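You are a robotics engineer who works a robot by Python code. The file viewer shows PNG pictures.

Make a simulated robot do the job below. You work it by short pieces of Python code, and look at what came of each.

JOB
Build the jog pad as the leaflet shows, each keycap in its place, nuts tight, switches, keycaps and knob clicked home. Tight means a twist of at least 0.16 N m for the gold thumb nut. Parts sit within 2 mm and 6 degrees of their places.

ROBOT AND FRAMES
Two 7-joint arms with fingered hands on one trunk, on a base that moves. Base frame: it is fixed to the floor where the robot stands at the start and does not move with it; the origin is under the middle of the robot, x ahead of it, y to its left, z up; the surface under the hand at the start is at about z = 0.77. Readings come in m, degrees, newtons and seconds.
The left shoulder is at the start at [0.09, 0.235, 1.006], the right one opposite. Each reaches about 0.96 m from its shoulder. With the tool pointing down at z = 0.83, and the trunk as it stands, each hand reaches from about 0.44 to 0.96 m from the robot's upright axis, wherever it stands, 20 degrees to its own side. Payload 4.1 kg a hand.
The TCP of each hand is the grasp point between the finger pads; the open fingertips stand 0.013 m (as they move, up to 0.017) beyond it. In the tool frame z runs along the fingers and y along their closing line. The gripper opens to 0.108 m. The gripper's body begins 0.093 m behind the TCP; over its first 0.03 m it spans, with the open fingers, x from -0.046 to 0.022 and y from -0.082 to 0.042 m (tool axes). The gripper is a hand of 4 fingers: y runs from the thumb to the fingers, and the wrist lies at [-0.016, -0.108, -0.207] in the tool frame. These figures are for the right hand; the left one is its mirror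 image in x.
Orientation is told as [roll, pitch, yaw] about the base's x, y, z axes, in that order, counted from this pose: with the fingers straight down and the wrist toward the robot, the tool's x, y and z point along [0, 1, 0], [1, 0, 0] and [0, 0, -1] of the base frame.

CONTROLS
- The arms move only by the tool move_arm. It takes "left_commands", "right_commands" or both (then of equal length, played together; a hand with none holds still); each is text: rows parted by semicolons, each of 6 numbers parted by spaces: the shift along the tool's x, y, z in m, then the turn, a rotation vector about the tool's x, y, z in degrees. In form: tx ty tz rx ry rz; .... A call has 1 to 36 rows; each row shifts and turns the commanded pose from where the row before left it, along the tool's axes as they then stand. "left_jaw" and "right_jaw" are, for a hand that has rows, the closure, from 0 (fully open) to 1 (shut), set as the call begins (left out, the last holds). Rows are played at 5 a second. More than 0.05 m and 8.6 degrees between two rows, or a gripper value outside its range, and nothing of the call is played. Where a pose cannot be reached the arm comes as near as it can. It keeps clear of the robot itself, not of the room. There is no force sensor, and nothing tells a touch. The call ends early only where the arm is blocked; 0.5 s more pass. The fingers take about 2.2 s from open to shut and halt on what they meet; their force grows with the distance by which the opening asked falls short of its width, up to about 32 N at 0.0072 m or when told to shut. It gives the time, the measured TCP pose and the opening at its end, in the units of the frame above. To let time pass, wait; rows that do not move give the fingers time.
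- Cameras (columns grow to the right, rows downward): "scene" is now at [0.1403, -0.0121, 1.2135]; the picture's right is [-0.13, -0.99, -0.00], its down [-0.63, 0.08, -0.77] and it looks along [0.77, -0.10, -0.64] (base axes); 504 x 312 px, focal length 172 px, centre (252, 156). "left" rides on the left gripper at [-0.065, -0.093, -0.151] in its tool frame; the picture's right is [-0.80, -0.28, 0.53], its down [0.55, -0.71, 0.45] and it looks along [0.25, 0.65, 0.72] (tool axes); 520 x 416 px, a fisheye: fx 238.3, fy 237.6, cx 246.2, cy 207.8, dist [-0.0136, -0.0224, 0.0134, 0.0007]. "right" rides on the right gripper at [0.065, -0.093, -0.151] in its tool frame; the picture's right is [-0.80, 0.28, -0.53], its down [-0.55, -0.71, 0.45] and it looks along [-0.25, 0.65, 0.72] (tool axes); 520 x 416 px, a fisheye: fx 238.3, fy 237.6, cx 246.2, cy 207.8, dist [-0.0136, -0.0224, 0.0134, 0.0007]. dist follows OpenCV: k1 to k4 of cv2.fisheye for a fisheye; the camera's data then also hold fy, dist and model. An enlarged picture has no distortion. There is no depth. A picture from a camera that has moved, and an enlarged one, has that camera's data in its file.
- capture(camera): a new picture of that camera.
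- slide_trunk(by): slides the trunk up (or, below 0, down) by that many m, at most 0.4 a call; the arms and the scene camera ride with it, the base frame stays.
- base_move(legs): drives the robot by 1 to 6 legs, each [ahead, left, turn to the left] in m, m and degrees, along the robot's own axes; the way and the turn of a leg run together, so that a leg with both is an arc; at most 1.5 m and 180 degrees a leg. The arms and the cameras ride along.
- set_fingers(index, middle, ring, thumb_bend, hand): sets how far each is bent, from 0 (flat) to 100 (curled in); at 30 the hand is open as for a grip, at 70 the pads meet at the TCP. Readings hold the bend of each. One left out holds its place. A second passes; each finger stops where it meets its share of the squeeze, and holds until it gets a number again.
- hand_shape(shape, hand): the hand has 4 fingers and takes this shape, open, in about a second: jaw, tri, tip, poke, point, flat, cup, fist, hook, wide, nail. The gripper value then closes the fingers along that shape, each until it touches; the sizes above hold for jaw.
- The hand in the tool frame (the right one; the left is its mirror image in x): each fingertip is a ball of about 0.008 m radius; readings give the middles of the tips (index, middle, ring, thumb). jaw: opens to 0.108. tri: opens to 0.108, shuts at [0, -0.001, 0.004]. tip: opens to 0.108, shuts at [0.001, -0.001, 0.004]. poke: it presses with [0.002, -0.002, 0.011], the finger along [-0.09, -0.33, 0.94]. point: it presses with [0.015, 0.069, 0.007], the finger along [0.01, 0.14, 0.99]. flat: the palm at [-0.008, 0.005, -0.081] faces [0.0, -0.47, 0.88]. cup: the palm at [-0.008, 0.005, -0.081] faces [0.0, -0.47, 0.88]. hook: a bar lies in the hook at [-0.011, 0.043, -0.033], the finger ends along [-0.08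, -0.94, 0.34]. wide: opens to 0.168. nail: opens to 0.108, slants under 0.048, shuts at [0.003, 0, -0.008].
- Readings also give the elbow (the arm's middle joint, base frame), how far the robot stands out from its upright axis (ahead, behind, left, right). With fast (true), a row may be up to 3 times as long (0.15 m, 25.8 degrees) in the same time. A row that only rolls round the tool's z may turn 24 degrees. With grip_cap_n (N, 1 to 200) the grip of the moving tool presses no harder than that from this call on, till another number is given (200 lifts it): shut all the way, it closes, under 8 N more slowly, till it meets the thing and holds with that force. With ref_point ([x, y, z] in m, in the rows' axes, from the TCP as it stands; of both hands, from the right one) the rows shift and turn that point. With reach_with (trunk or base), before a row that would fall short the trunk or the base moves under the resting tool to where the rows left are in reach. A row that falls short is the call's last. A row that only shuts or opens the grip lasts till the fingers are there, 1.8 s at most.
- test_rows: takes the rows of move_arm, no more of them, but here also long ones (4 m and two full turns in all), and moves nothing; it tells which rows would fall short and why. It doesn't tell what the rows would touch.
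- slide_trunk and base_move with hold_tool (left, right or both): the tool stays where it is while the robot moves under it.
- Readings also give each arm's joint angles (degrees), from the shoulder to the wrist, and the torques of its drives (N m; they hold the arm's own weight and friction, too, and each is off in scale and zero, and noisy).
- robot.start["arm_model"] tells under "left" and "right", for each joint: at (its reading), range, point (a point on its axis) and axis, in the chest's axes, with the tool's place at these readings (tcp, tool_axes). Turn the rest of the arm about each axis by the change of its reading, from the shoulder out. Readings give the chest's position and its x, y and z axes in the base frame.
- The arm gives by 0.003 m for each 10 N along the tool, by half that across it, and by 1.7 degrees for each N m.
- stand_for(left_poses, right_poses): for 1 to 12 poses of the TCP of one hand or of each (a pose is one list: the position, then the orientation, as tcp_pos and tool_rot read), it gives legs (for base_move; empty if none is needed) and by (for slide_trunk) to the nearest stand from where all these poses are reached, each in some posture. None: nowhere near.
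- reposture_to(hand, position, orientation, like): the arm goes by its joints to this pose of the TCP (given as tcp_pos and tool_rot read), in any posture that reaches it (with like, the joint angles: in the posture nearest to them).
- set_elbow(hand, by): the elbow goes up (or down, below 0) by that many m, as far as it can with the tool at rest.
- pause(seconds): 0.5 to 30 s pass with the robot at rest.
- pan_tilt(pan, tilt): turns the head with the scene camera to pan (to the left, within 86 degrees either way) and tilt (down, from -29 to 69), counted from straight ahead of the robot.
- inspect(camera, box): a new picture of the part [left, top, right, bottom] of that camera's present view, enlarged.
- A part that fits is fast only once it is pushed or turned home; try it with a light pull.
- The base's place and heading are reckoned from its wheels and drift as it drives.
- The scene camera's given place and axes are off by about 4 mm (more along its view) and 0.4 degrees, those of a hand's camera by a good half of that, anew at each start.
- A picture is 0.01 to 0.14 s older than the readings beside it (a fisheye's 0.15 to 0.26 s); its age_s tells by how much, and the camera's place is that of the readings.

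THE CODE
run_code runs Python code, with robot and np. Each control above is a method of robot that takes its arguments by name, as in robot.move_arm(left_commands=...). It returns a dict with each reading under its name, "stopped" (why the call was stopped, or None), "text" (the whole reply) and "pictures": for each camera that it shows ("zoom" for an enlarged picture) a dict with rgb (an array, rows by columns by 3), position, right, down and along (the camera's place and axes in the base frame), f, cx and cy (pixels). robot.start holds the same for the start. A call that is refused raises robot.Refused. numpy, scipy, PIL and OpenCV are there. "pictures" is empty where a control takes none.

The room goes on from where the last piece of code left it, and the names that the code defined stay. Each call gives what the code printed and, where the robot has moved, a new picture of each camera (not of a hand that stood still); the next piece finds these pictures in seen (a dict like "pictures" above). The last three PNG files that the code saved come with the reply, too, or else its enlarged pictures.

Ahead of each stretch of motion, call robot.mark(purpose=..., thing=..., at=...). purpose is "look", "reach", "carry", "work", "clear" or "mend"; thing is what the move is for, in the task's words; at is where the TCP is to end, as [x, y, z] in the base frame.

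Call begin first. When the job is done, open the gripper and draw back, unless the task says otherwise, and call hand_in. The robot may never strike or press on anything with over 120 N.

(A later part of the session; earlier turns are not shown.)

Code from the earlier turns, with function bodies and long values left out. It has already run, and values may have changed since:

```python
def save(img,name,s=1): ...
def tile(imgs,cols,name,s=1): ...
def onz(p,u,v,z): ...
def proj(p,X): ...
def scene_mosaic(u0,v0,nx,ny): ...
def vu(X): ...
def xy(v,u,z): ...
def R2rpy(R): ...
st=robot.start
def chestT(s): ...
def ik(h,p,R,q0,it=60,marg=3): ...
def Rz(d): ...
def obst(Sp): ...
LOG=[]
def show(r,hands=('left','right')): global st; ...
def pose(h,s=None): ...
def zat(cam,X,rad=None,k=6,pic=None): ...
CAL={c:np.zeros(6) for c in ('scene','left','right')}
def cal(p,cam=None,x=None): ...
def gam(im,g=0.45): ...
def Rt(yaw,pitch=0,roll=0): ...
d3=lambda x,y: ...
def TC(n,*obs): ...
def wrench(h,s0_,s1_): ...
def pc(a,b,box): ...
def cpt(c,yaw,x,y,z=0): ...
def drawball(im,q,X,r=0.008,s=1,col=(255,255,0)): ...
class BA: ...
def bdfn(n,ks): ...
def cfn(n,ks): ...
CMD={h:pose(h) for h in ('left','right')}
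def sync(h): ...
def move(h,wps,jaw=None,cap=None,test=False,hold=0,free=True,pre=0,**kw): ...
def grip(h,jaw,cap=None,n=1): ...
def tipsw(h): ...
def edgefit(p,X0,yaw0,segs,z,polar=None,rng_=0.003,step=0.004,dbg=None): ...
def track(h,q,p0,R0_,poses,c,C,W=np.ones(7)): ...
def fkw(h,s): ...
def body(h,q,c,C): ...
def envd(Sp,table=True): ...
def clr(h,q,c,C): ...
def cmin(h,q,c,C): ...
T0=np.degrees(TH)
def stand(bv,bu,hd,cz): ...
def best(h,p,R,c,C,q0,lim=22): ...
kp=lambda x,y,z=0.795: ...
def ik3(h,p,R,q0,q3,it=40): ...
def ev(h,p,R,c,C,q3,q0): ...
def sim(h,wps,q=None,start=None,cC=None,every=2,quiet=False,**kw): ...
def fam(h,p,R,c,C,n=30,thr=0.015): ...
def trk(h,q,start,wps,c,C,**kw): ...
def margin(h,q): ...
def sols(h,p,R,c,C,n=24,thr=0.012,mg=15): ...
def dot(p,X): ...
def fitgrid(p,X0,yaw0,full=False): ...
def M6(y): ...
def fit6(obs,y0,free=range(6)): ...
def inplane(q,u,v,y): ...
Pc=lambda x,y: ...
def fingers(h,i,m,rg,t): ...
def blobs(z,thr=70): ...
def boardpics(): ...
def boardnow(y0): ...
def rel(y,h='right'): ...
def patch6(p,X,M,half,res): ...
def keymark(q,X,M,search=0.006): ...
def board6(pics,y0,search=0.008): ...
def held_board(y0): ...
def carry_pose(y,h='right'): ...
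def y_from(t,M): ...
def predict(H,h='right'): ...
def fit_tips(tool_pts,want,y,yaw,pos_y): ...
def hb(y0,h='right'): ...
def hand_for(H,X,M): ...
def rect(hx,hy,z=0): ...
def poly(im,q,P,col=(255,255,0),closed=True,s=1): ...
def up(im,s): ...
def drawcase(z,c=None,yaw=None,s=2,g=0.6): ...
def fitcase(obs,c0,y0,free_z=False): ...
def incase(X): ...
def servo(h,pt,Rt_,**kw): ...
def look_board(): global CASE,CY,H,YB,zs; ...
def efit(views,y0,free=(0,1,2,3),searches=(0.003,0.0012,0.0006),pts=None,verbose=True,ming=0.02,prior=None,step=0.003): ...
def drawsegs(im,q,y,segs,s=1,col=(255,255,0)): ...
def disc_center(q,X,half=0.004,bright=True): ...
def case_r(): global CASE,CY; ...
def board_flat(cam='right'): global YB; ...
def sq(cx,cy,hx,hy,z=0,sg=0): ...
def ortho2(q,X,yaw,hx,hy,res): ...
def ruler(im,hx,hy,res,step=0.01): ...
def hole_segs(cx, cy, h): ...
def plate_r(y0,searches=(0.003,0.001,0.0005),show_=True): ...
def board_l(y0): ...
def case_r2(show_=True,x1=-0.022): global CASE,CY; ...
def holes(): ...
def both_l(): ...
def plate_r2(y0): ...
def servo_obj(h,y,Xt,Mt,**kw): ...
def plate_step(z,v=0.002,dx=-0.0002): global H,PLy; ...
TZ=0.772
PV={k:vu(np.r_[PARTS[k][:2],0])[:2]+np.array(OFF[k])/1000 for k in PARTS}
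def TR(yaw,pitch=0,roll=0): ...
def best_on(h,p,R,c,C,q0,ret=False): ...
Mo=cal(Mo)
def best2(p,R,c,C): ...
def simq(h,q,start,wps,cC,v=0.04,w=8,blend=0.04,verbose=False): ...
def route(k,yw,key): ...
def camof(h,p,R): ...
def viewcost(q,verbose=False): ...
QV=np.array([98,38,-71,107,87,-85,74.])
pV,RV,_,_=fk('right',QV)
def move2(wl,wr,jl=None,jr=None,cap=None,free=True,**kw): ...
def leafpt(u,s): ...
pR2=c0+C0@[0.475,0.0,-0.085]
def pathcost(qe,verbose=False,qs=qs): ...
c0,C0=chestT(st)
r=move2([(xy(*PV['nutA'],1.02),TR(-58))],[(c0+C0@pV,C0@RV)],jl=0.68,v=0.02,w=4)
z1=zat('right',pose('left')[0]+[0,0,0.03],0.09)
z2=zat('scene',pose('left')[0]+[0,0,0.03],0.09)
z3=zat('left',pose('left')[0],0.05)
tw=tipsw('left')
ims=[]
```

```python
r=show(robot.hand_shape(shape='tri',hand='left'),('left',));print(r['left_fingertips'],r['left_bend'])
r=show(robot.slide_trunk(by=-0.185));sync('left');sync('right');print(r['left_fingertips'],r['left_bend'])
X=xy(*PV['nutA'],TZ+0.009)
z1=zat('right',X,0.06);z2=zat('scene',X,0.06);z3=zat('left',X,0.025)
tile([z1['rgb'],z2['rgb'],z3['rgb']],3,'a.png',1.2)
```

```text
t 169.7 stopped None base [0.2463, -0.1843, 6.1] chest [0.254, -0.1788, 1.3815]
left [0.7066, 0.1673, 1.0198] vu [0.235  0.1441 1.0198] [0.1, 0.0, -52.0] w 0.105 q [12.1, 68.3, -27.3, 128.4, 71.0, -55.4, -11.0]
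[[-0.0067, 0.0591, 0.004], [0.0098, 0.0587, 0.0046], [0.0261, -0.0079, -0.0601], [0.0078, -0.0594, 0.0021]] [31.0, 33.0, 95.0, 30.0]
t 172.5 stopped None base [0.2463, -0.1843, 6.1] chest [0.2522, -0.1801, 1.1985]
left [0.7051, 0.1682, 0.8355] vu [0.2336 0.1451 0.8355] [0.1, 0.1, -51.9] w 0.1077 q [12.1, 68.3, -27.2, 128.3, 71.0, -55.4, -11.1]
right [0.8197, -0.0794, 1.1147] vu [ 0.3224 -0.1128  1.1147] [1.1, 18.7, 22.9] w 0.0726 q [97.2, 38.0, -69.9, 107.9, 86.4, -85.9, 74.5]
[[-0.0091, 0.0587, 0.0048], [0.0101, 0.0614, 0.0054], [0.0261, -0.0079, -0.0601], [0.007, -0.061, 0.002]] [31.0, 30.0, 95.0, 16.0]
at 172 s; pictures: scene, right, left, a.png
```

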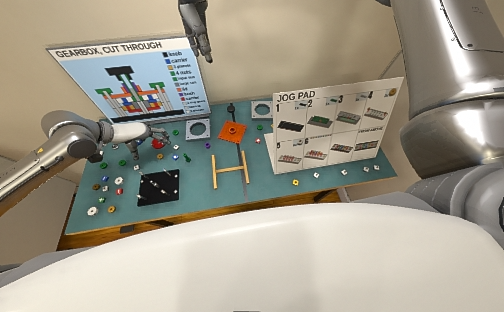

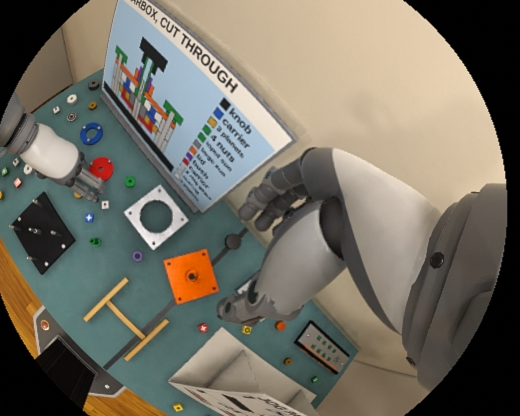

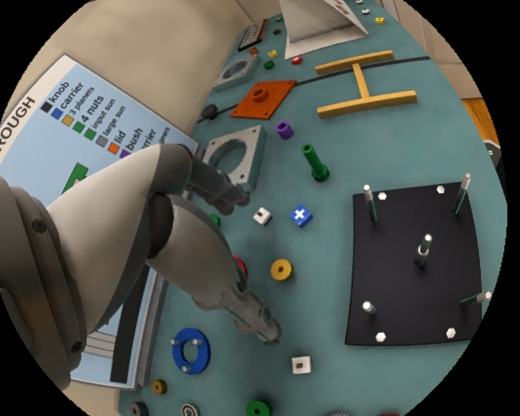

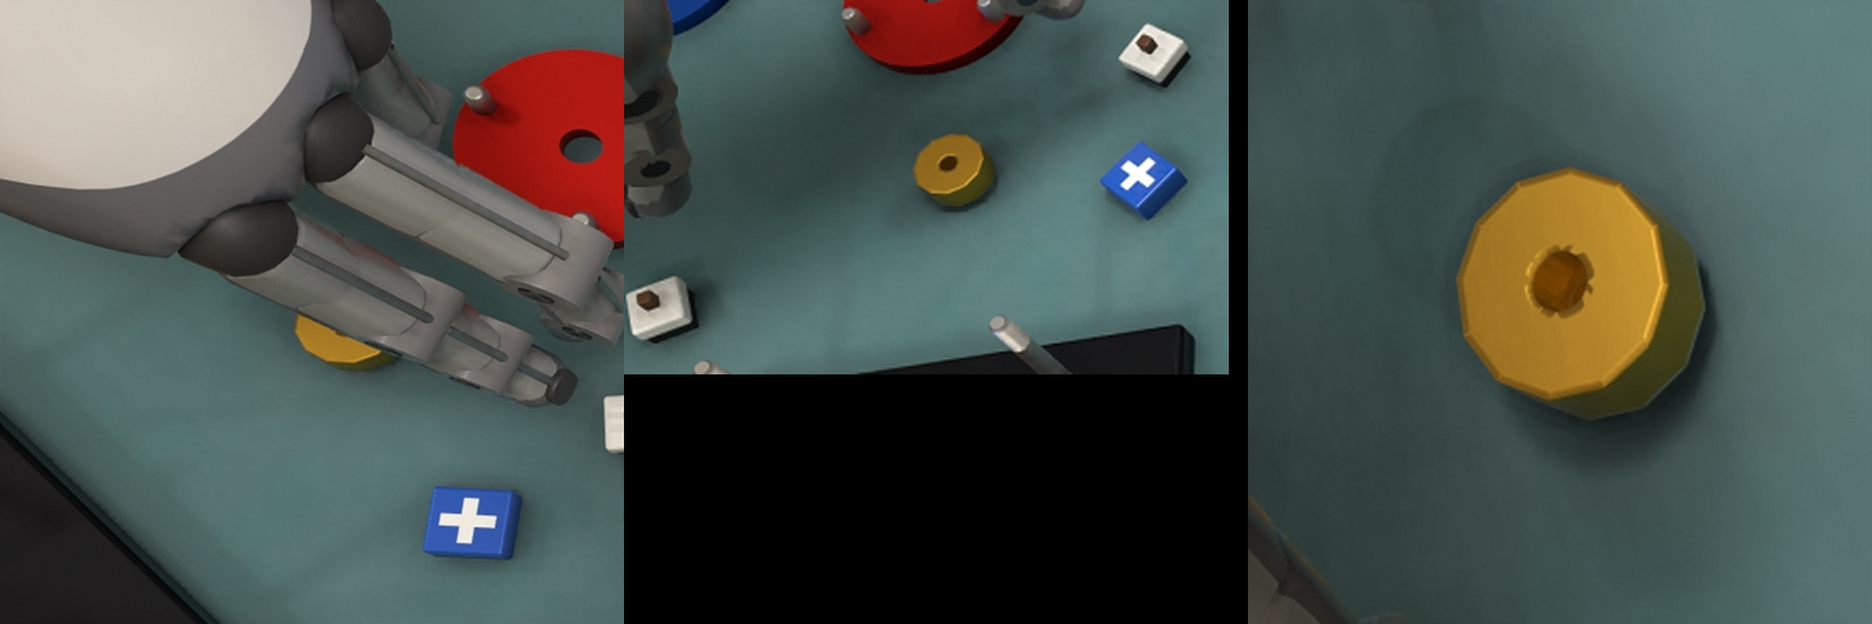

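```python
PAIRS={'left':{},'right':{}}
def addpair(z):
    h=z.get('cam');s=z.get('st')
    if h in PAIRS and s is not None and h+'_tcp_pos' in s and 'raw' not in z: PAIRS[h][s['clock']]=(np.array(z['position']),pose(h,s))
def walk(o,d=0):
    if isinstance(o,dict):
        if 'rgb' in o and 'st' in o: yield o
        elif d<2:
            for x in list(o.values()): yield from walk(x,d+1)
    elif isinstance(o,(list,tuple)) and d<2 and len(o)<40:
        for x in o: yield from walk(x,d+1)
for nm_,o in list(globals().items()):
    if nm_ in('LOG','PAIRS','seen') or nm_.startswith('_'): continue
    for z_ in walk(o):
        if isinstance(z_['position'],list) or isinstance(z_['position'],tuple): addpair(z_)
for h in PAIRS:
    D=np.array([R.T@(c-p) for c,(p,R) in PAIRS[h].values()]);print(h,len(D),np.round(D*1000,1))
print(type(z3['position']),CAL)
pl_=robot.capture(camera='left')['pictures']['left'];p,R=pose('left');print(np.array([pl_['right'],pl_['down'],pl_['along']])@R,R.T@(np.array(pl_['position'])-p))
def ngon(R_,z,n=12,ph=0): t=np.radians(ph+np.arange(n+1)*360/n);return np.stack([R_*np.cos(t),R_*np.sin(t),np.full(n+1,z)],1)
q=cal(z3);im=ruler(ortho2(q,xy(*PV['nutA'],TZ+0.009),T0,0.02,0.02,0.00005),0.02,0.02,0.00005,0.002)
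print((q['position']-X)@Rz(T0));save(im,'a.png',1.2)
```

```text
left 0 []
right 0 []
<class 'numpy.ndarray'> {'scene': array([ 0.0011,  0.0019, -0.0064, -0.0037, -0.0035, -0.0081]), 'left': array([-0.0008,  0.0023,  0.0023,  0.0013, -0.0014,  0.0012]), 'right': array([-0.0004, -0.0002, -0.0005, -0.0011,  0.0005, -0.0007])}
[[-0.7976 -0.2831  0.5326]
 [ 0.5497 -0.7044  0.449 ]
 [ 0.248   0.651   0.7174]] [-0.064  -0.0931 -0.1522]
[-0.1018  0.0457  0.2046]
at 172 s; pictures: a.png
```

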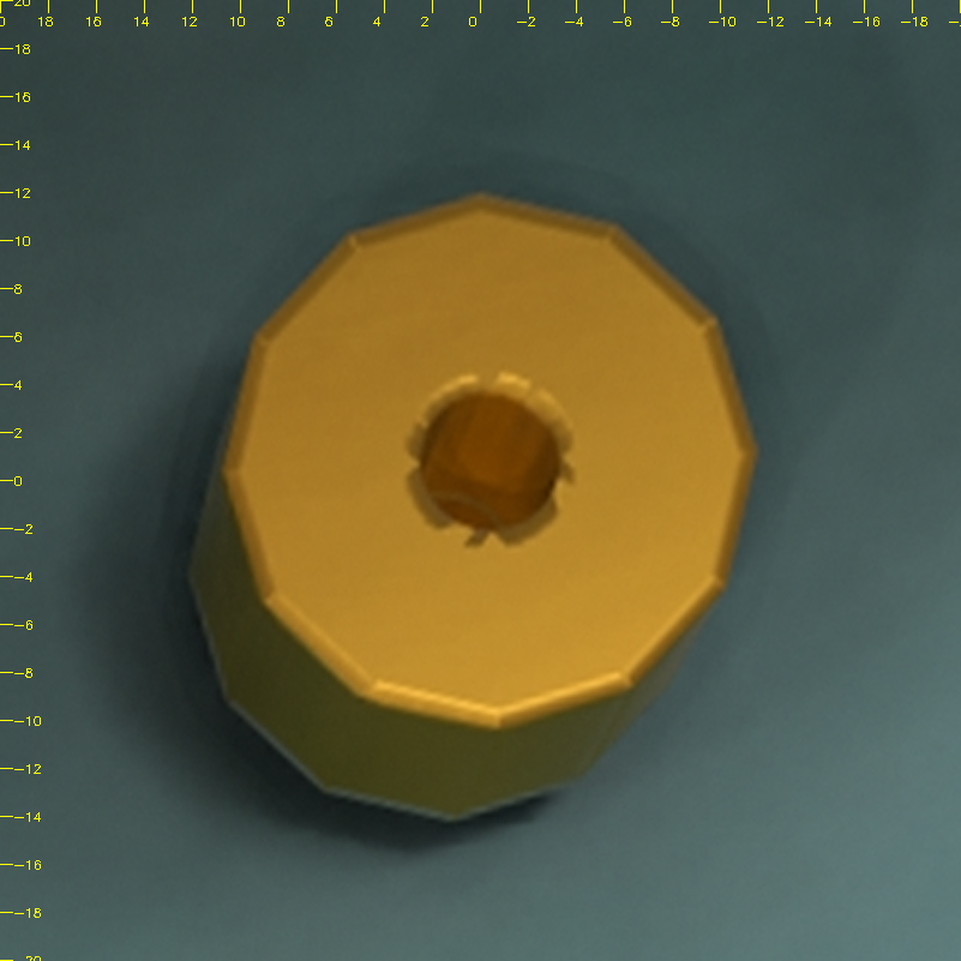

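```python
from scipy.spatial import ConvexHull
_zat0=zat
def zat(cam,X,rad=None,k=6,pic=None):
    z=_zat0(cam,X,rad,k,pic);addpair(z);return z
BT={'left':np.array([[-0.7976,-0.2831,0.5326],[0.5497,-0.7044,0.449],[0.248,0.651,0.7174]])}
BT['right']=BT['left']*[[1,-1,-1],[-1,1,1],[-1,1,1]]
for h in BT: U_,_,V_=np.linalg.svd(BT[h]);BT[h]=U_@V_
OT={'left':np.array([-0.065,-0.093,-0.151]),'right':np.array([0.065,-0.093,-0.151])}
def toolc(z):
    h=z['cam'];Bw=np.array([z['right'],z['down'],z['along']]).T;U_,_,V_=np.linalg.svd(Bw);R=U_@V_@BT[h];return np.array(z['position'])-R@OT[h],R
def sil_segs(q,y,V,pol,trim=0.12):
    uv=proj(q,y[:3]+V@M6(y).T);I=ConvexHull(uv).vertices;S=[]
    for a,b in zip(I,np.roll(I,-1)):
        if np.linalg.norm(uv[a]-uv[b])>5: S.append((V[a]+(V[b]-V[a])*trim,V[b]+(V[a]-V[b])*trim,pol))
    return S
NUTV=np.vstack([ngon(0.0111,-0.0005)[:12],ngon(0.0111,-0.0095)[:12],ngon(0.0106,0)[:12]])   # origin: centre of the top
GOLD=np.array([-1,-0.2,1.])
def fit_sil(zs,y,V,pol,free=(0,1,3),searches=(0.003,0.001,0.0005),extra=None,prior=None,show_='a.png',step=0.0015,ming=0.03):
    Q=[cal(z) for z in zs];y0=np.array(y,float)
    for sr in searches:
        Vw=[(q,sil_segs(q,y,V,pol)+(extra(q,y) if extra else [])) for q in Q];y=efit(Vw,y,free=free,searches=(sr,),verbose=sr==searches[-1],step=step,prior=prior,ming=ming)
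    ims=[]
    for q,S in Vw: im=up(gam(q['rgb'],0.7),2);drawsegs(im,q,y,S,2,(255,0,255));ims.append(im)
    if show_: tile(ims,3,show_,0.6)
    return y
yn=fit_sil([z3],np.r_[xy(*(PV['nutA']+[0.0005,-0.0005]),TZ+0.010),T0+1.5,0,0],NUTV,GOLD)
yn2=fit_sil([z3],yn,NUTV,GOLD,free=(0,1,2,3),searches=(0.001,0.0005),show_='b.png')
pt,Rt_=toolc(z3);print(pt-pose('left')[0],'nut in tool',Rt_.T@(yn[:3]-pt))
# grip: flats at thumb and at +-30 deg for the fingers
yawg=yn[3]+15;yawg-=30*round((yawg-R2rpy(Rt_)[2])/30);print(yawg)
Rg_=Rt(yawg);pg=yn[:3]+[0,0,-0.0015+0.0035]
r=move('left',[(CMD['left'][0]+(pg+[0,0,0.016]-pt),Rg_)],jaw=0.66,v=0.008,free=False);print(r['left_fingertips'])
z3=zat('left',yn[:3],0.035);yn=fit_sil([z3],yn,NUTV,GOLD);pt,Rt_=toolc(z3);print('nut in tool',Rt_.T@(yn[:3]-pt))
```

```text
efit [0.7058 0.1677 0.782  5.6363 0.     0.    ] n 32 inl 27 med 0.093
efit [0.7067 0.1675 0.7804 7.0972 0.     0.    ] n 32 inl 28 med 0.06
[0.0007 0.0007 0.0013] nut in tool [-0.0008  0.001   0.0548]
-39.36372611152646
t 174.3 stopped None base [0.2463, -0.1843, 6.1] chest [0.2523, -0.18, 1.1985]
left [0.7053, 0.1659, 0.7982] vu [0.2336 0.1428 0.7982] [0.0, -0.4, -39.7] w 0.0608 q [6.5, 62.1, -27.9, 127.8, 54.3, -54.4, 2.4]
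  rows 7 err mm [ 0.1 -1.2 -0.5] deg [-0.25 -0.31 -0.34] [56.0, 57.0, 95.0, 40.0]
[[-0.0094, 0.0259, 0.0043], [0.0091, 0.0263, 0.0039], [0.0268, -0.008, -0.0589], [0.0057, -0.0487, 0.004]]
Traceback (most recent call last):
  File "code141", line 33, in <module>
    z3=zat('left',yn[:3],0.035);yn=fit_sil([z3],yn,NUTV,GOLD);pt,Rt_=toolc(z3);print('nut in tool',Rt_.T@(yn[:3]-pt))
                                   ~~~~~~~^^^^^^^^^^^^^^^^^^^
  File "code141", line 21, in fit_sil
    Vw=[(q,sil_segs(q,y,V,pol)+(extra(q,y) if extra else [])) for q in Q];y=efit(Vw,y,free=free,searches=(sr,),verbose=sr==searches[-1],step=step,prior=prior,ming=ming)
                                                                            ~~~~^^^^^^^^^^^^^^^^^^^^^^^^^^^^^^^^^^^^^^^^^^^^^^^^^^^^^^^^^^^^^^^^^^^^^^^^^^^^^^^^^^^^^^^^
  File "code96", line 29, in efit
    s_=least_squares(f,y[free],loss='cauchy',f_scale=max(0.12,sr*200),x_scale=np.array([1e-3]*3+[1]*3)[free]);y[free]=s_.x
  File "code96", line 28, in f
    return np.concatenate(o)
           ~~~~~~~~~~~~~~^^^
ValueError: need at least one array to concatenate
at 175 s; pictures: scene, left, a.png, b.png
```

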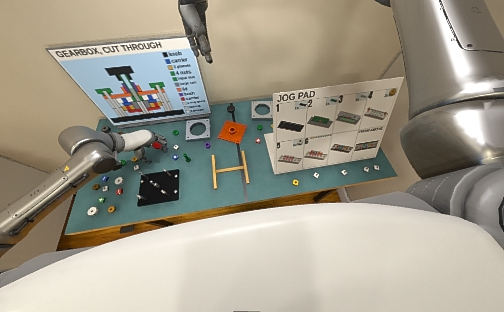

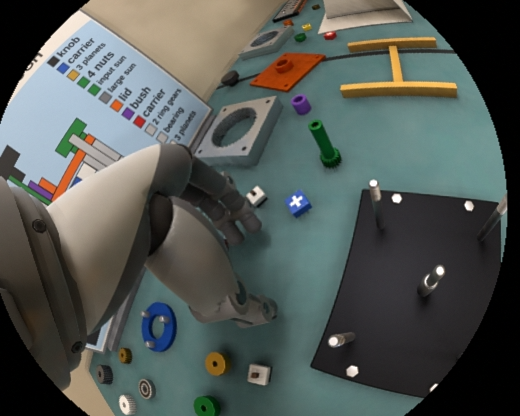

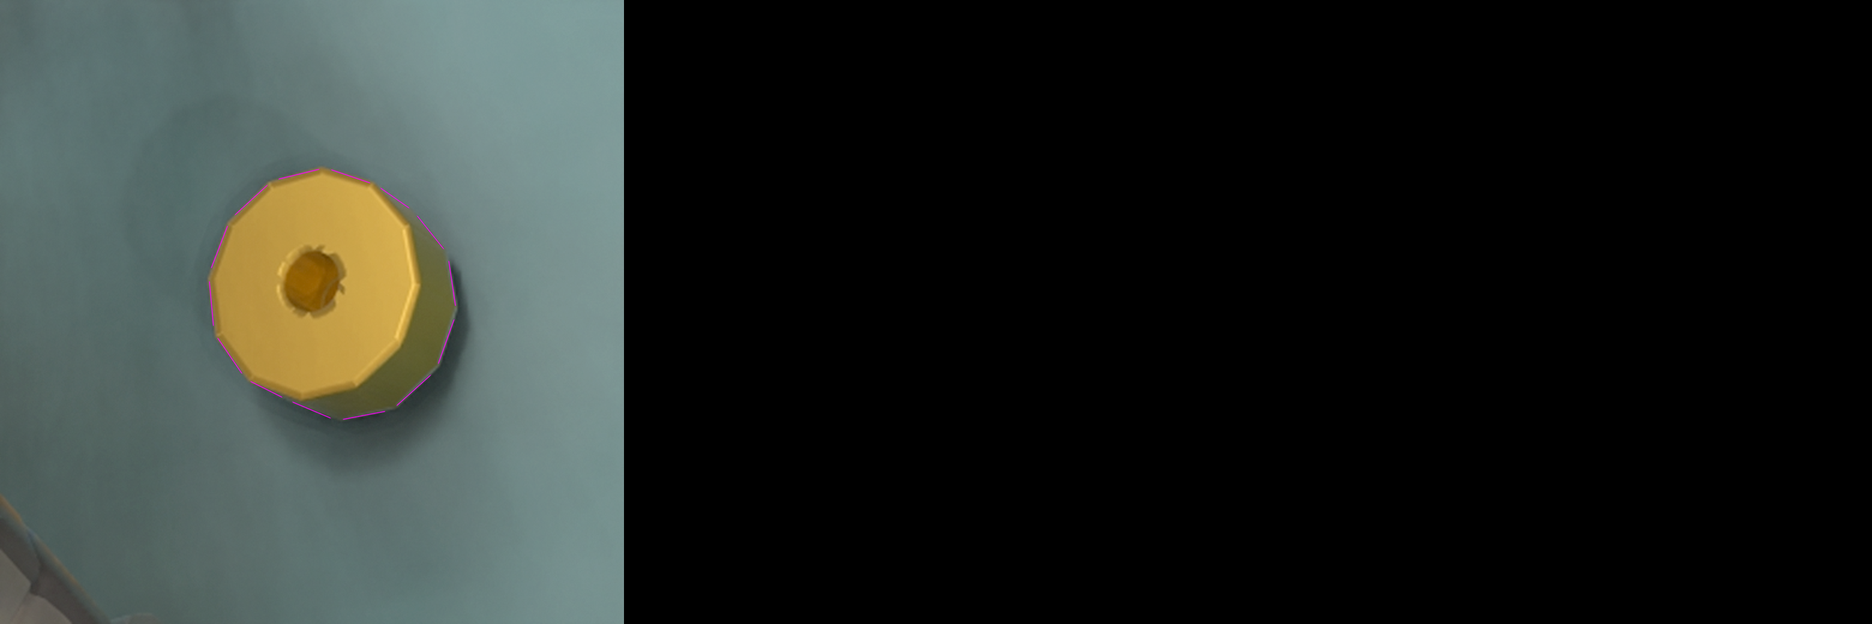

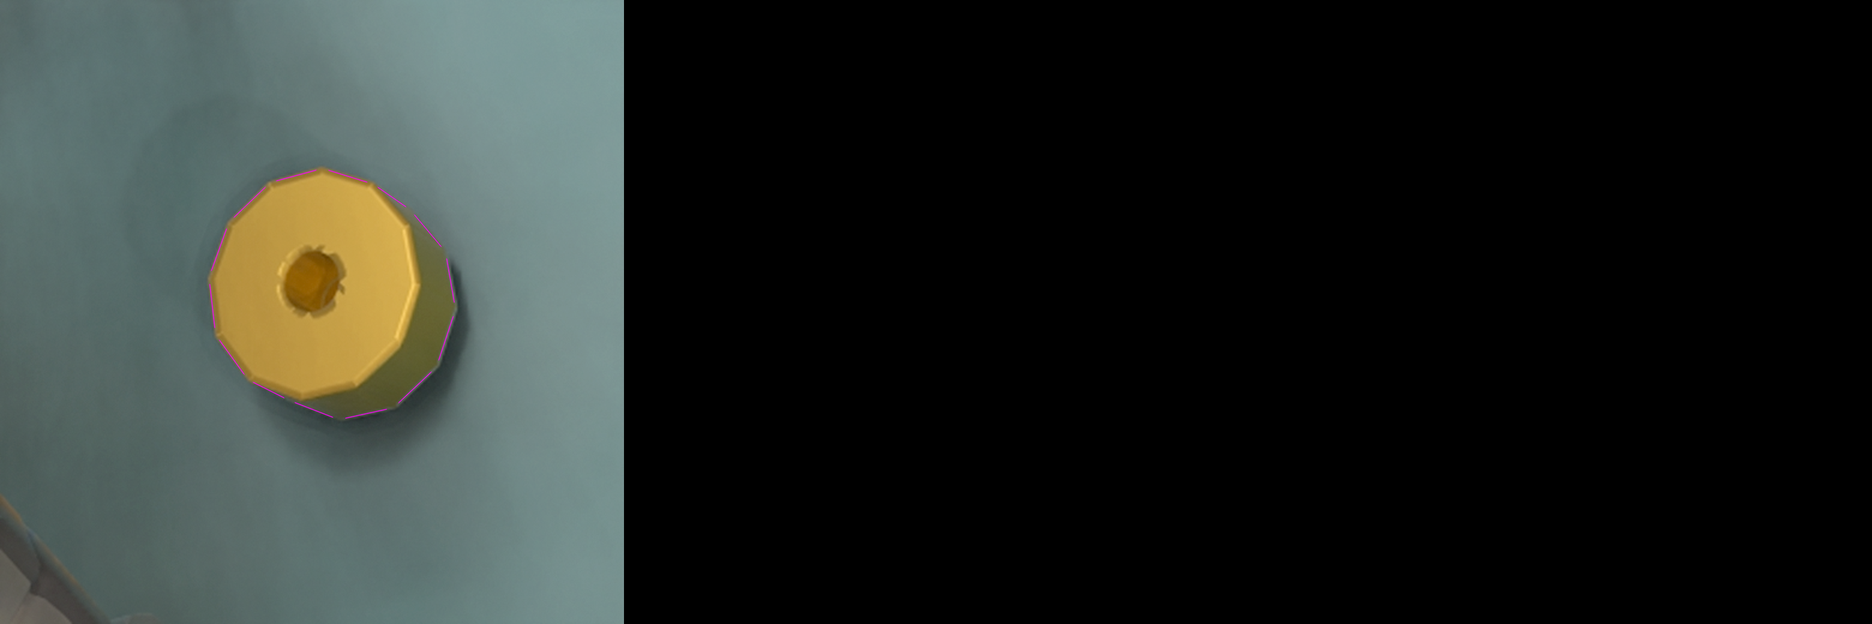

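```python
tw=tipsw('left');print([vu(w) for w in tw]);ims=[]
for cam,X,k in [('scene',(tw[0]+tw[3])/2,6),('left',(tw[0]+tw[3])/2,3.5),('right',(tw[0]+tw[3])/2,5)]:
    z=zat(cam,X,k=k);im=up(gam(z['rgb'],0.7),2);q=cal(z)
    for w in tw[[0,1,3]]: drawball(im,q,w,0.007,s=2)
    ims.append(im)
pl_=robot.capture(camera='left')['pictures']['left'];print(vu(onz(cal(pl_,'left'),216,363,0.782)),vu(onz(cal(pl_,'left'),258,373,0.782)))
Mo2=scene_mosaic(84,104,2,3);Mo2['cam']='scene';Mo2=cal(Mo2)
ims.append(np.vstack([ortho2(m,xy(0.22,0.22,TZ+0.005),T0,0.13,0.24,0.0005) for m in (Mo,Mo2)]))
tile(ims,2,'a.png',0.85)
```

```text
[array([0.245 , 0.1177, 0.7941]), array([0.2585, 0.1304, 0.7945]), array([0.2468, 0.1676, 0.857 ]), array([0.2036, 0.1816, 0.7939])]
[0.2364 0.2421 0.782 ] [0.1973 0.23   0.782 ]
[(1032.2, 1008.0, 312.0), (1032.2, 504.0, 312.0)]
at 175 s; pictures: a.png
```

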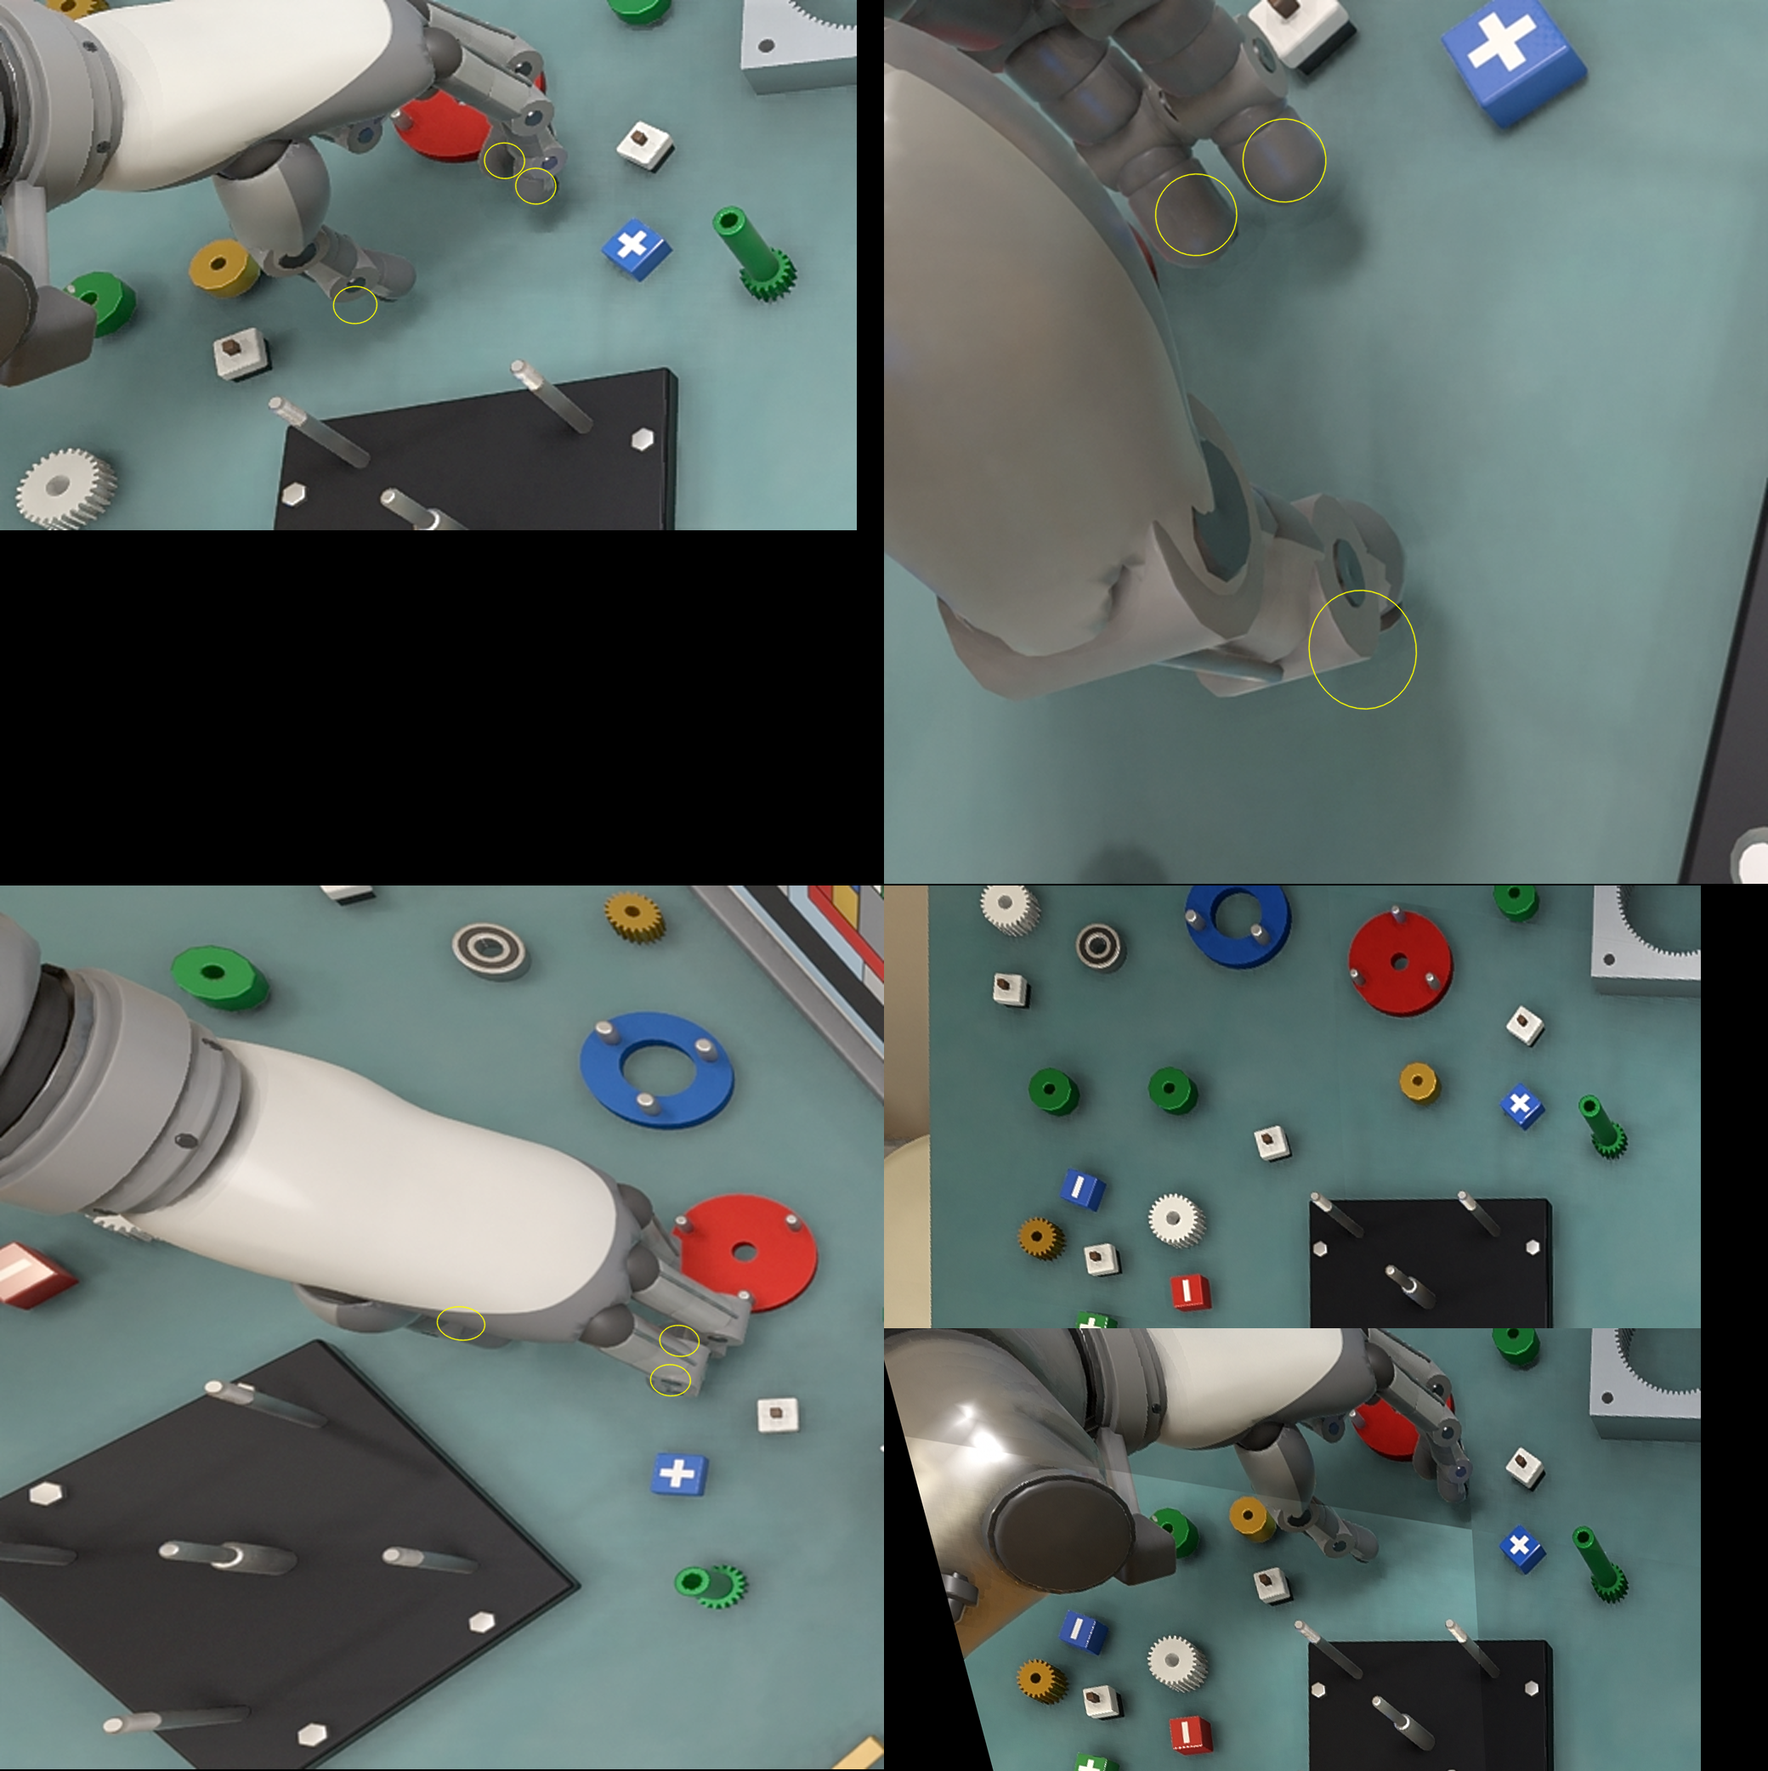

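```python
robot.mark(purpose='mend',thing='gold thumb nut',at=[float(x) for x in xy(0.2364,0.2421,0.785)])
for i in range(3):
    r=robot.pause(seconds=0.5);st=r;LOG.append({k:v for k,v in r.items() if k!='pictures'});print(r['clock'],r['left_width'],r['left_bend'],r['left_fingertips'],r['left_tcp_pos'])
tw=tipsw('left');ims=[]
for cam,X,k in [('scene',(tw[0]+tw[3])/2,6),('left',(tw[0]+tw[3])/2,3.5)]:
    z=zat(cam,X,k=k);im=up(gam(z['rgb'],0.7),2);q=cal(z)
    for w in tw[[0,1,3]]: drawball(im,q,w,0.007,s=2)
    ims.append(im)
tile(ims,2,'a.png',0.7)
for i,l in enumerate(LOG[8:34]): print(i+8,l['clock'],l['right_width'],l['right_bend'],l['right_fingertips'][0],l['right_fingertips'][3],l['right_shape'])
```

```text
175.3 0.036 [57.0, 57.0, 95.0, 56.0] [[-0.0094, 0.0259, 0.0043], [0.01, 0.0243, 0.0041], [0.0268, -0.0082, -0.0599], [0.0018, -0.0259, 0.0034]] [0.7053, 0.1659, 0.7982]
175.8 0.0357 [56.0, 57.0, 95.0, 57.0] [[-0.0094, 0.0259, 0.0043], [0.01, 0.0263, 0.0033], [0.0268, -0.0082, -0.0599], [0.0019, -0.0269, 0.0033]] [0.7053, 0.1659, 0.7982]
176.4 0.0357 [56.0, 57.0, 95.0, 57.0] [[-0.0094, 0.0259, 0.0043], [0.01, 0.0263, 0.0033], [0.0268, -0.0082, -0.0599], [0.0019, -0.0269, 0.0033]] [0.7053, 0.1659, 0.7982]
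8 25.4 0.1011 [33.0, 34.0, 34.0, 33.0] [0.008, 0.0544, 0.0058] [-0.0081, -0.0556, 0.0029] jaw
9 26.7 0.0812 [36.0, 40.0, 39.0, 44.0] [0.008, 0.051, 0.0066] [-0.0036, -0.0423, 0.0027] jaw
10 27.8 0.0565 [46.0, 52.0, 45.0, 62.0] [0.0073, 0.0342, 0.0089] [0.0018, -0.0059, -0.004] jaw
11 29.6 0.0002 [69.0, 70.0, 64.0, 70.0] [0.0096, 0.0092, 0.0045] [0.0023, -0.0046, 0.0029] jaw
12 31.9 0.0951 [35.0, 35.0, 35.0, 35.0] [0.0096, 0.055, 0.0051] [-0.0068, -0.0549, 0.0024] jaw
13 33.2 0.095 [35.0, 35.0, 35.0, 35.0] [0.0096, 0.055, 0.0051] [-0.0068, -0.0549, 0.0024] jaw
14 34.3 0.0756 [41.0, 41.0, 41.0, 43.0] [0.0099, 0.0467, 0.0041] [-0.0048, -0.0471, 0.0018] jaw
15 35.8 0.0783 [41.0, 41.0, 41.0, 41.0] [0.0099, 0.0467, 0.0041] [-0.0056, -0.0462, 0.0029] jaw
16 36.7 0.0735 [42.0, 41.0, 41.0, 45.0] [0.0098, 0.0452, 0.0034] [-0.0051, -0.0439, 0.003] jaw
17 38.0 0.0744 [41.0, 41.0, 41.0, 43.0] [0.0093, 0.0469, 0.0038] [-0.0047, -0.0455, 0.0026] jaw
18 38.9 0.0733 [42.0, 42.0, 42.0, 44.0] [0.0079, 0.046, 0.0044] [-0.0052, -0.0459, 0.0029] jaw
19 40.8 0.0456 [57.0, 51.0, 50.0, 53.0] [0.0084, 0.0253, 0.0037] [-0.002, -0.0294, 0.0021] jaw
20 44.0 0.0541 [50.0, 50.0, 50.0, 50.0] [0.0087, 0.0342, 0.0049] [-0.0026, -0.0349, 0.0025] jaw
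21 47.1 0.0541 [50.0, 50.0, 50.0, 50.0] [0.0087, 0.0342, 0.0049] [-0.0026, -0.0349, 0.0025] jaw
22 48.0 0.1038 [32.0, 91.0, 93.0, 30.0] [0.0012, 0.0573, 0.0043] [-0.0073, -0.0615, 0.0014] tip
23 50.7 0.1036 [32.0, 93.0, 95.0, 31.0] [-0.0003, 0.0568, 0.0049] [-0.0073, -0.0615, 0.0014] tip
24 53.9 0.0205 [62.0, 93.0, 95.0, 62.0] [0.0007, 0.0182, 0.0055] [-0.0012, -0.0186, 0.0026] tip
25 55.0 0.0205 [62.0, 93.0, 95.0, 62.0] [0.0007, 0.0182, 0.0055] [-0.0012, -0.0186, 0.0026] tip
26 56.9 0.0 [71.0, 99.0, 100.0, 69.0] [0.003, 0.0008, 0.0028] [0.0021, -0.0056, 0.0018] tip
27 59.9 0.0 [71.0, 100.0, 100.0, 70.0] [0.0025, 0.0012, 0.0038] [0.0021, -0.0056, 0.0018] tip
28 60.8 0.1003 [32.0, 37.0, 36.0, 32.0] [0.0068, 0.057, 0.0053] [-0.0072, -0.0573, 0.0032] jaw
29 64.0 0.0693 [44.0, 44.0, 44.0, 44.0] [0.008, 0.0421, 0.0037] [-0.0054, -0.0436, 0.0033] jaw
30 65.3 0.0692 [44.0, 44.0, 44.0, 44.0] [0.008, 0.0421, 0.0037] [-0.0054, -0.0436, 0.0033] jaw
31 66.8 0.0477 [53.0, 52.0, 51.0, 53.0] [0.0086, 0.0317, 0.0047] [-0.0026, -0.028, 0.0026] jaw
32 67.3 0.0368 [60.0, 58.0, 52.0, 58.0] [0.0077, 0.0224, 0.0032] [-0.0015, -0.0208, 0.0014] jaw
33 67.8 0.0283 [63.0, 61.0, 53.0, 61.0] [0.008, 0.0181, 0.0035] [0.0005, -0.0154, 0.0002] jaw
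at 176 s; pictures: scene, left, a.png
```

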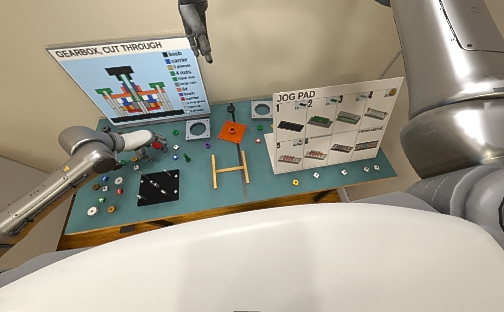

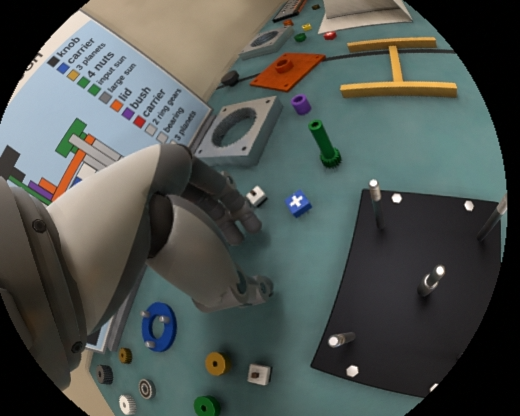

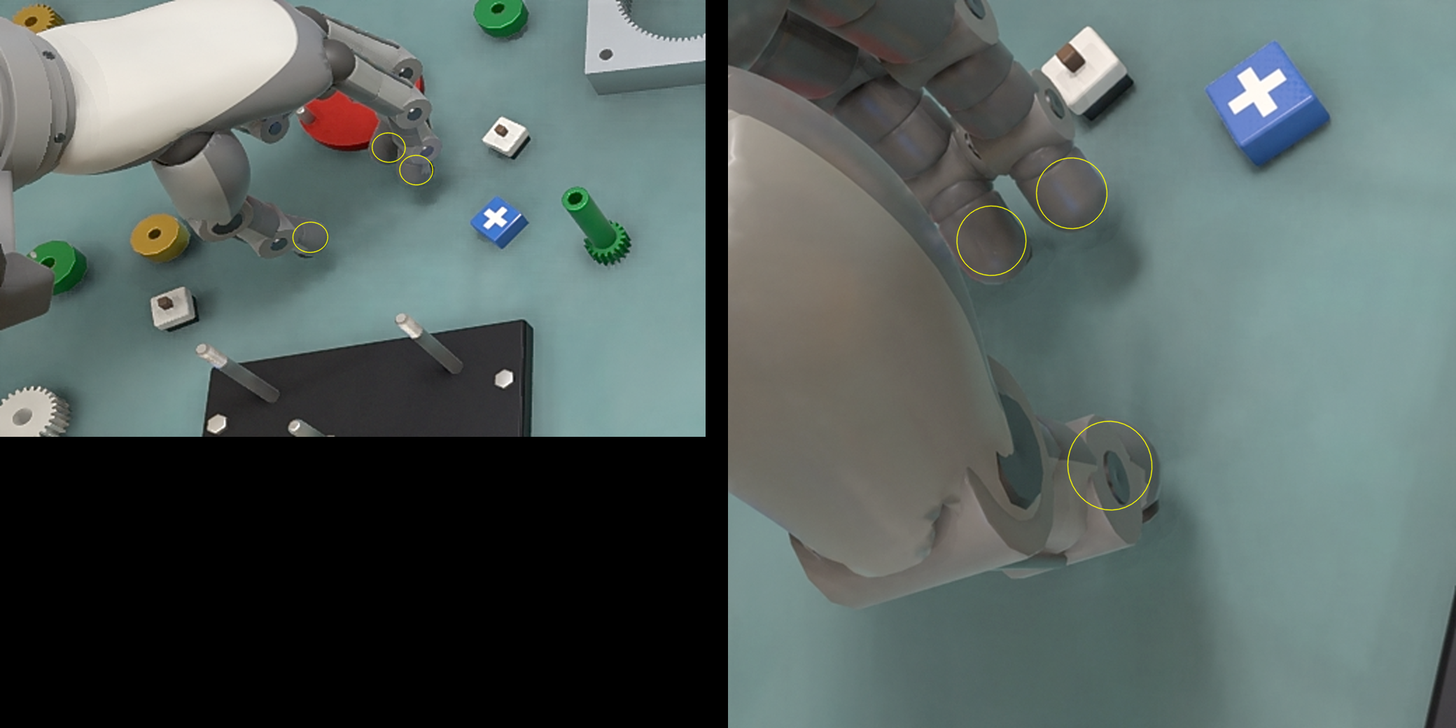

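```python
PV['nutA']=np.array([0.2364,0.2421])
z3=zat('left',xy(*PV['nutA'],0.78),0.025);best=None
for y_ in (0,10,20):
    y=fit_sil([z3],np.r_[xy(*PV['nutA'],TZ+0.010),y_,0,0],NUTV,GOLD,searches=(0.003,0.001,0.0005,0.0005),show_=None)
yn=y;pt,Rt_=toolc(z3)
yawg=yn[3]+15;yawg-=30*round((yawg-(T0-45))/30);print(yawg)
Rg_=Rt(yawg);pg=yn[:3]+[0,0,0.002]
wl=[(CMD['left'][0]+[0,0.01,0.025],None),(pg+[0,0,0.03],Rg_)];sim('left',wl,quiet=True)
r=move('left',wl,v=0.025,blend=0.02,free=False);print(r['left_fingertips'])
z3=zat('left',yn[:3],0.035);yn=fit_sil([z3],yn,NUTV,GOLD);pt,Rt_=toolc(z3);print('nut in tool',Rt_.T@(yn[:3]-pt),yn[3]-R2rpy(Rt_)[2])
```

```text
efit [  0.6987   0.2666   0.782  -11.1251   0.       0.    ] n 32 inl 28 med 0.129
efit [  0.6988   0.2666   0.782  -11.683    0.       0.    ] n 32 inl 28 med 0.103
efit [ 0.6988  0.2666  0.782  18.0317  0.      0.    ] n 32 inl 29 med 0.102
efit [ 0.6987  0.2666  0.782  18.7179  0.      0.    ] n 32 inl 32 med 0.123
efit [ 0.6987  0.2666  0.782  20.9864  0.      0.    ] n 32 inl 30 med 0.144
efit [ 0.6987  0.2666  0.782  21.0858  0.      0.    ] n 32 inl 30 med 0.142
-53.91417732455429
rows 6 worst (0.116, 'chart', 2, 0) end [  8  75 -23 117  90 -51 -34] 
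t 178.1 stopped None base [0.2463, -0.1843, 6.1] chest [0.2521, -0.1791, 1.1985]
left [0.7, 0.2655, 0.813] vu [0.2385 0.2425 0.813 ] [-0.1, -0.5, -54.2] w 0.0357 q [7.7, 74.8, -22.8, 116.2, 90.2, -50.7, -34.8]
  rows 7 err mm [ 1.3 -1.1 -1. ] deg [-0.46 -0.21 -0.29] [56.0, 57.0, 95.0, 57.0]
[[-0.0094, 0.0259, 0.0043], [0.01, 0.0263, 0.0033], [0.0268, -0.0082, -0.0599], [0.0019, -0.0269, 0.0033]]
efit [ 0.699   0.2656  0.782  18.5099  0.      0.    ] n 31 inl 27 med 0.064
nut in tool [0.0001 0.0002 0.0318] 72.56491373280852
at 178 s; pictures: scene, left, a.png
```

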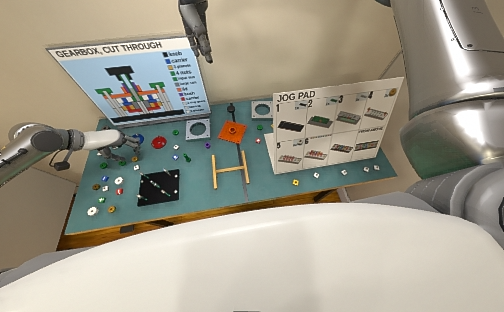

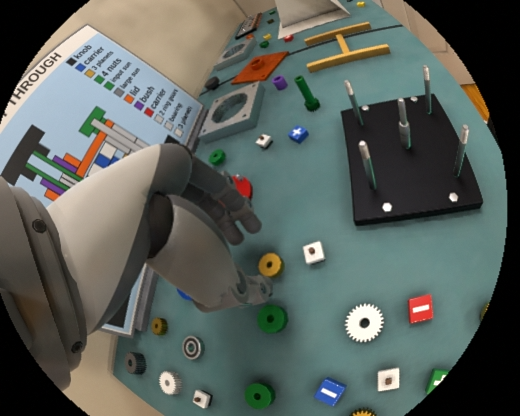

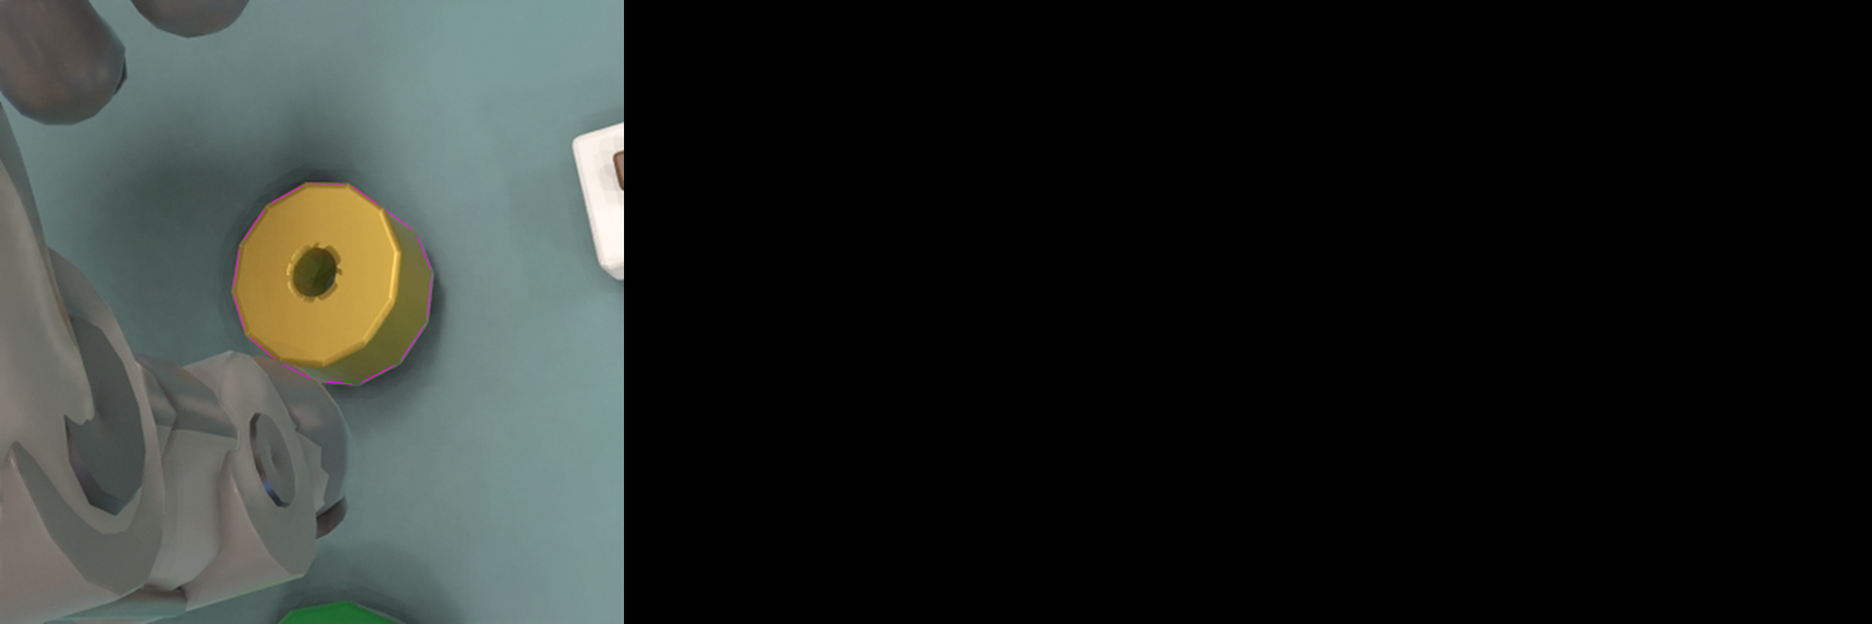

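```python
def goto_tool(h,z,X,want,dR=None):
    """command pose that puts world point X (seen in picture z) at 'want' in the tool frame"""
    pt,Rt_=toolc(z);pc_,Rc_=CMD[h];Rn=Rt_ if dR is None else dR@Rt_
    return pc_+(X-Rn@np.array(want))-pt,(Rc_ if dR is None else dR@Rc_)
robot.mark(purpose='reach',thing='gold thumb nut',at=[float(x) for x in yn[:3]+[0,0,0.002]])
r=move('left',[goto_tool('left',z3,yn[:3],[0.0005,0.001,0.002])],v=0.008,cap=6,free=False)
z3=zat('left',yn[:3],0.03);y1=fit_sil([z3],yn,NUTV,GOLD,show_='b.png');pt,Rt_=toolc(z3);print('nut in tool',Rt_.T@(y1[:3]-pt))
if np.abs(Rt_.T@(y1[:3]-pt)-[0.0005,0.001,0.002]).max()<0.002:
    r=grip('left',1.0,6);
    z4=zat('left',yn[:3],0.03);z5=zat('scene',yn[:3],k=9);tile([z4['rgb'],z5['rgb']],2,'a.png',1.3)
```

```text
t 179.7 stopped None base [0.2463, -0.1843, 6.1] chest [0.2521, -0.1793, 1.1985]
left [0.6994, 0.2653, 0.7841] vu [0.2378 0.2423 0.7841] [-0.2, -0.3, -53.9] w 0.0357 q [7.5, 72.1, -24.9, 113.7, 88.1, -49.8, -36.6]
  rows 6 err mm [ 1.5 -1.5 -0.1] deg [-0.36 -0.02  0.01] [56.0, 57.0, 95.0, 57.0]
efit [ 0.6992  0.2664  0.782  19.3136  0.      0.    ] n 32 inl 29 med 0.066
nut in tool [-0.0007  0.0004  0.0014]
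t 181.2 stopped None base [0.2463, -0.1843, 6.1] chest [0.2522, -0.1792, 1.1984]
left [0.6991, 0.2654, 0.784] vu [0.2375 0.2425 0.784 ] [-0.2, -0.3, -53.9] w 0.0161 q [7.4, 72.1, -24.9, 113.7, 88.1, -49.8, -36.6]
   [63.0, 65.0, 96.0, 64.0] [[-0.0087, 0.0158, 0.0035], [0.0089, 0.0149, 0.004], [0.0268, -0.0074, -0.0616], [0.0003, -0.0148, 0.0033]]
at 181 s; pictures: scene, left, b.png, a.png
```

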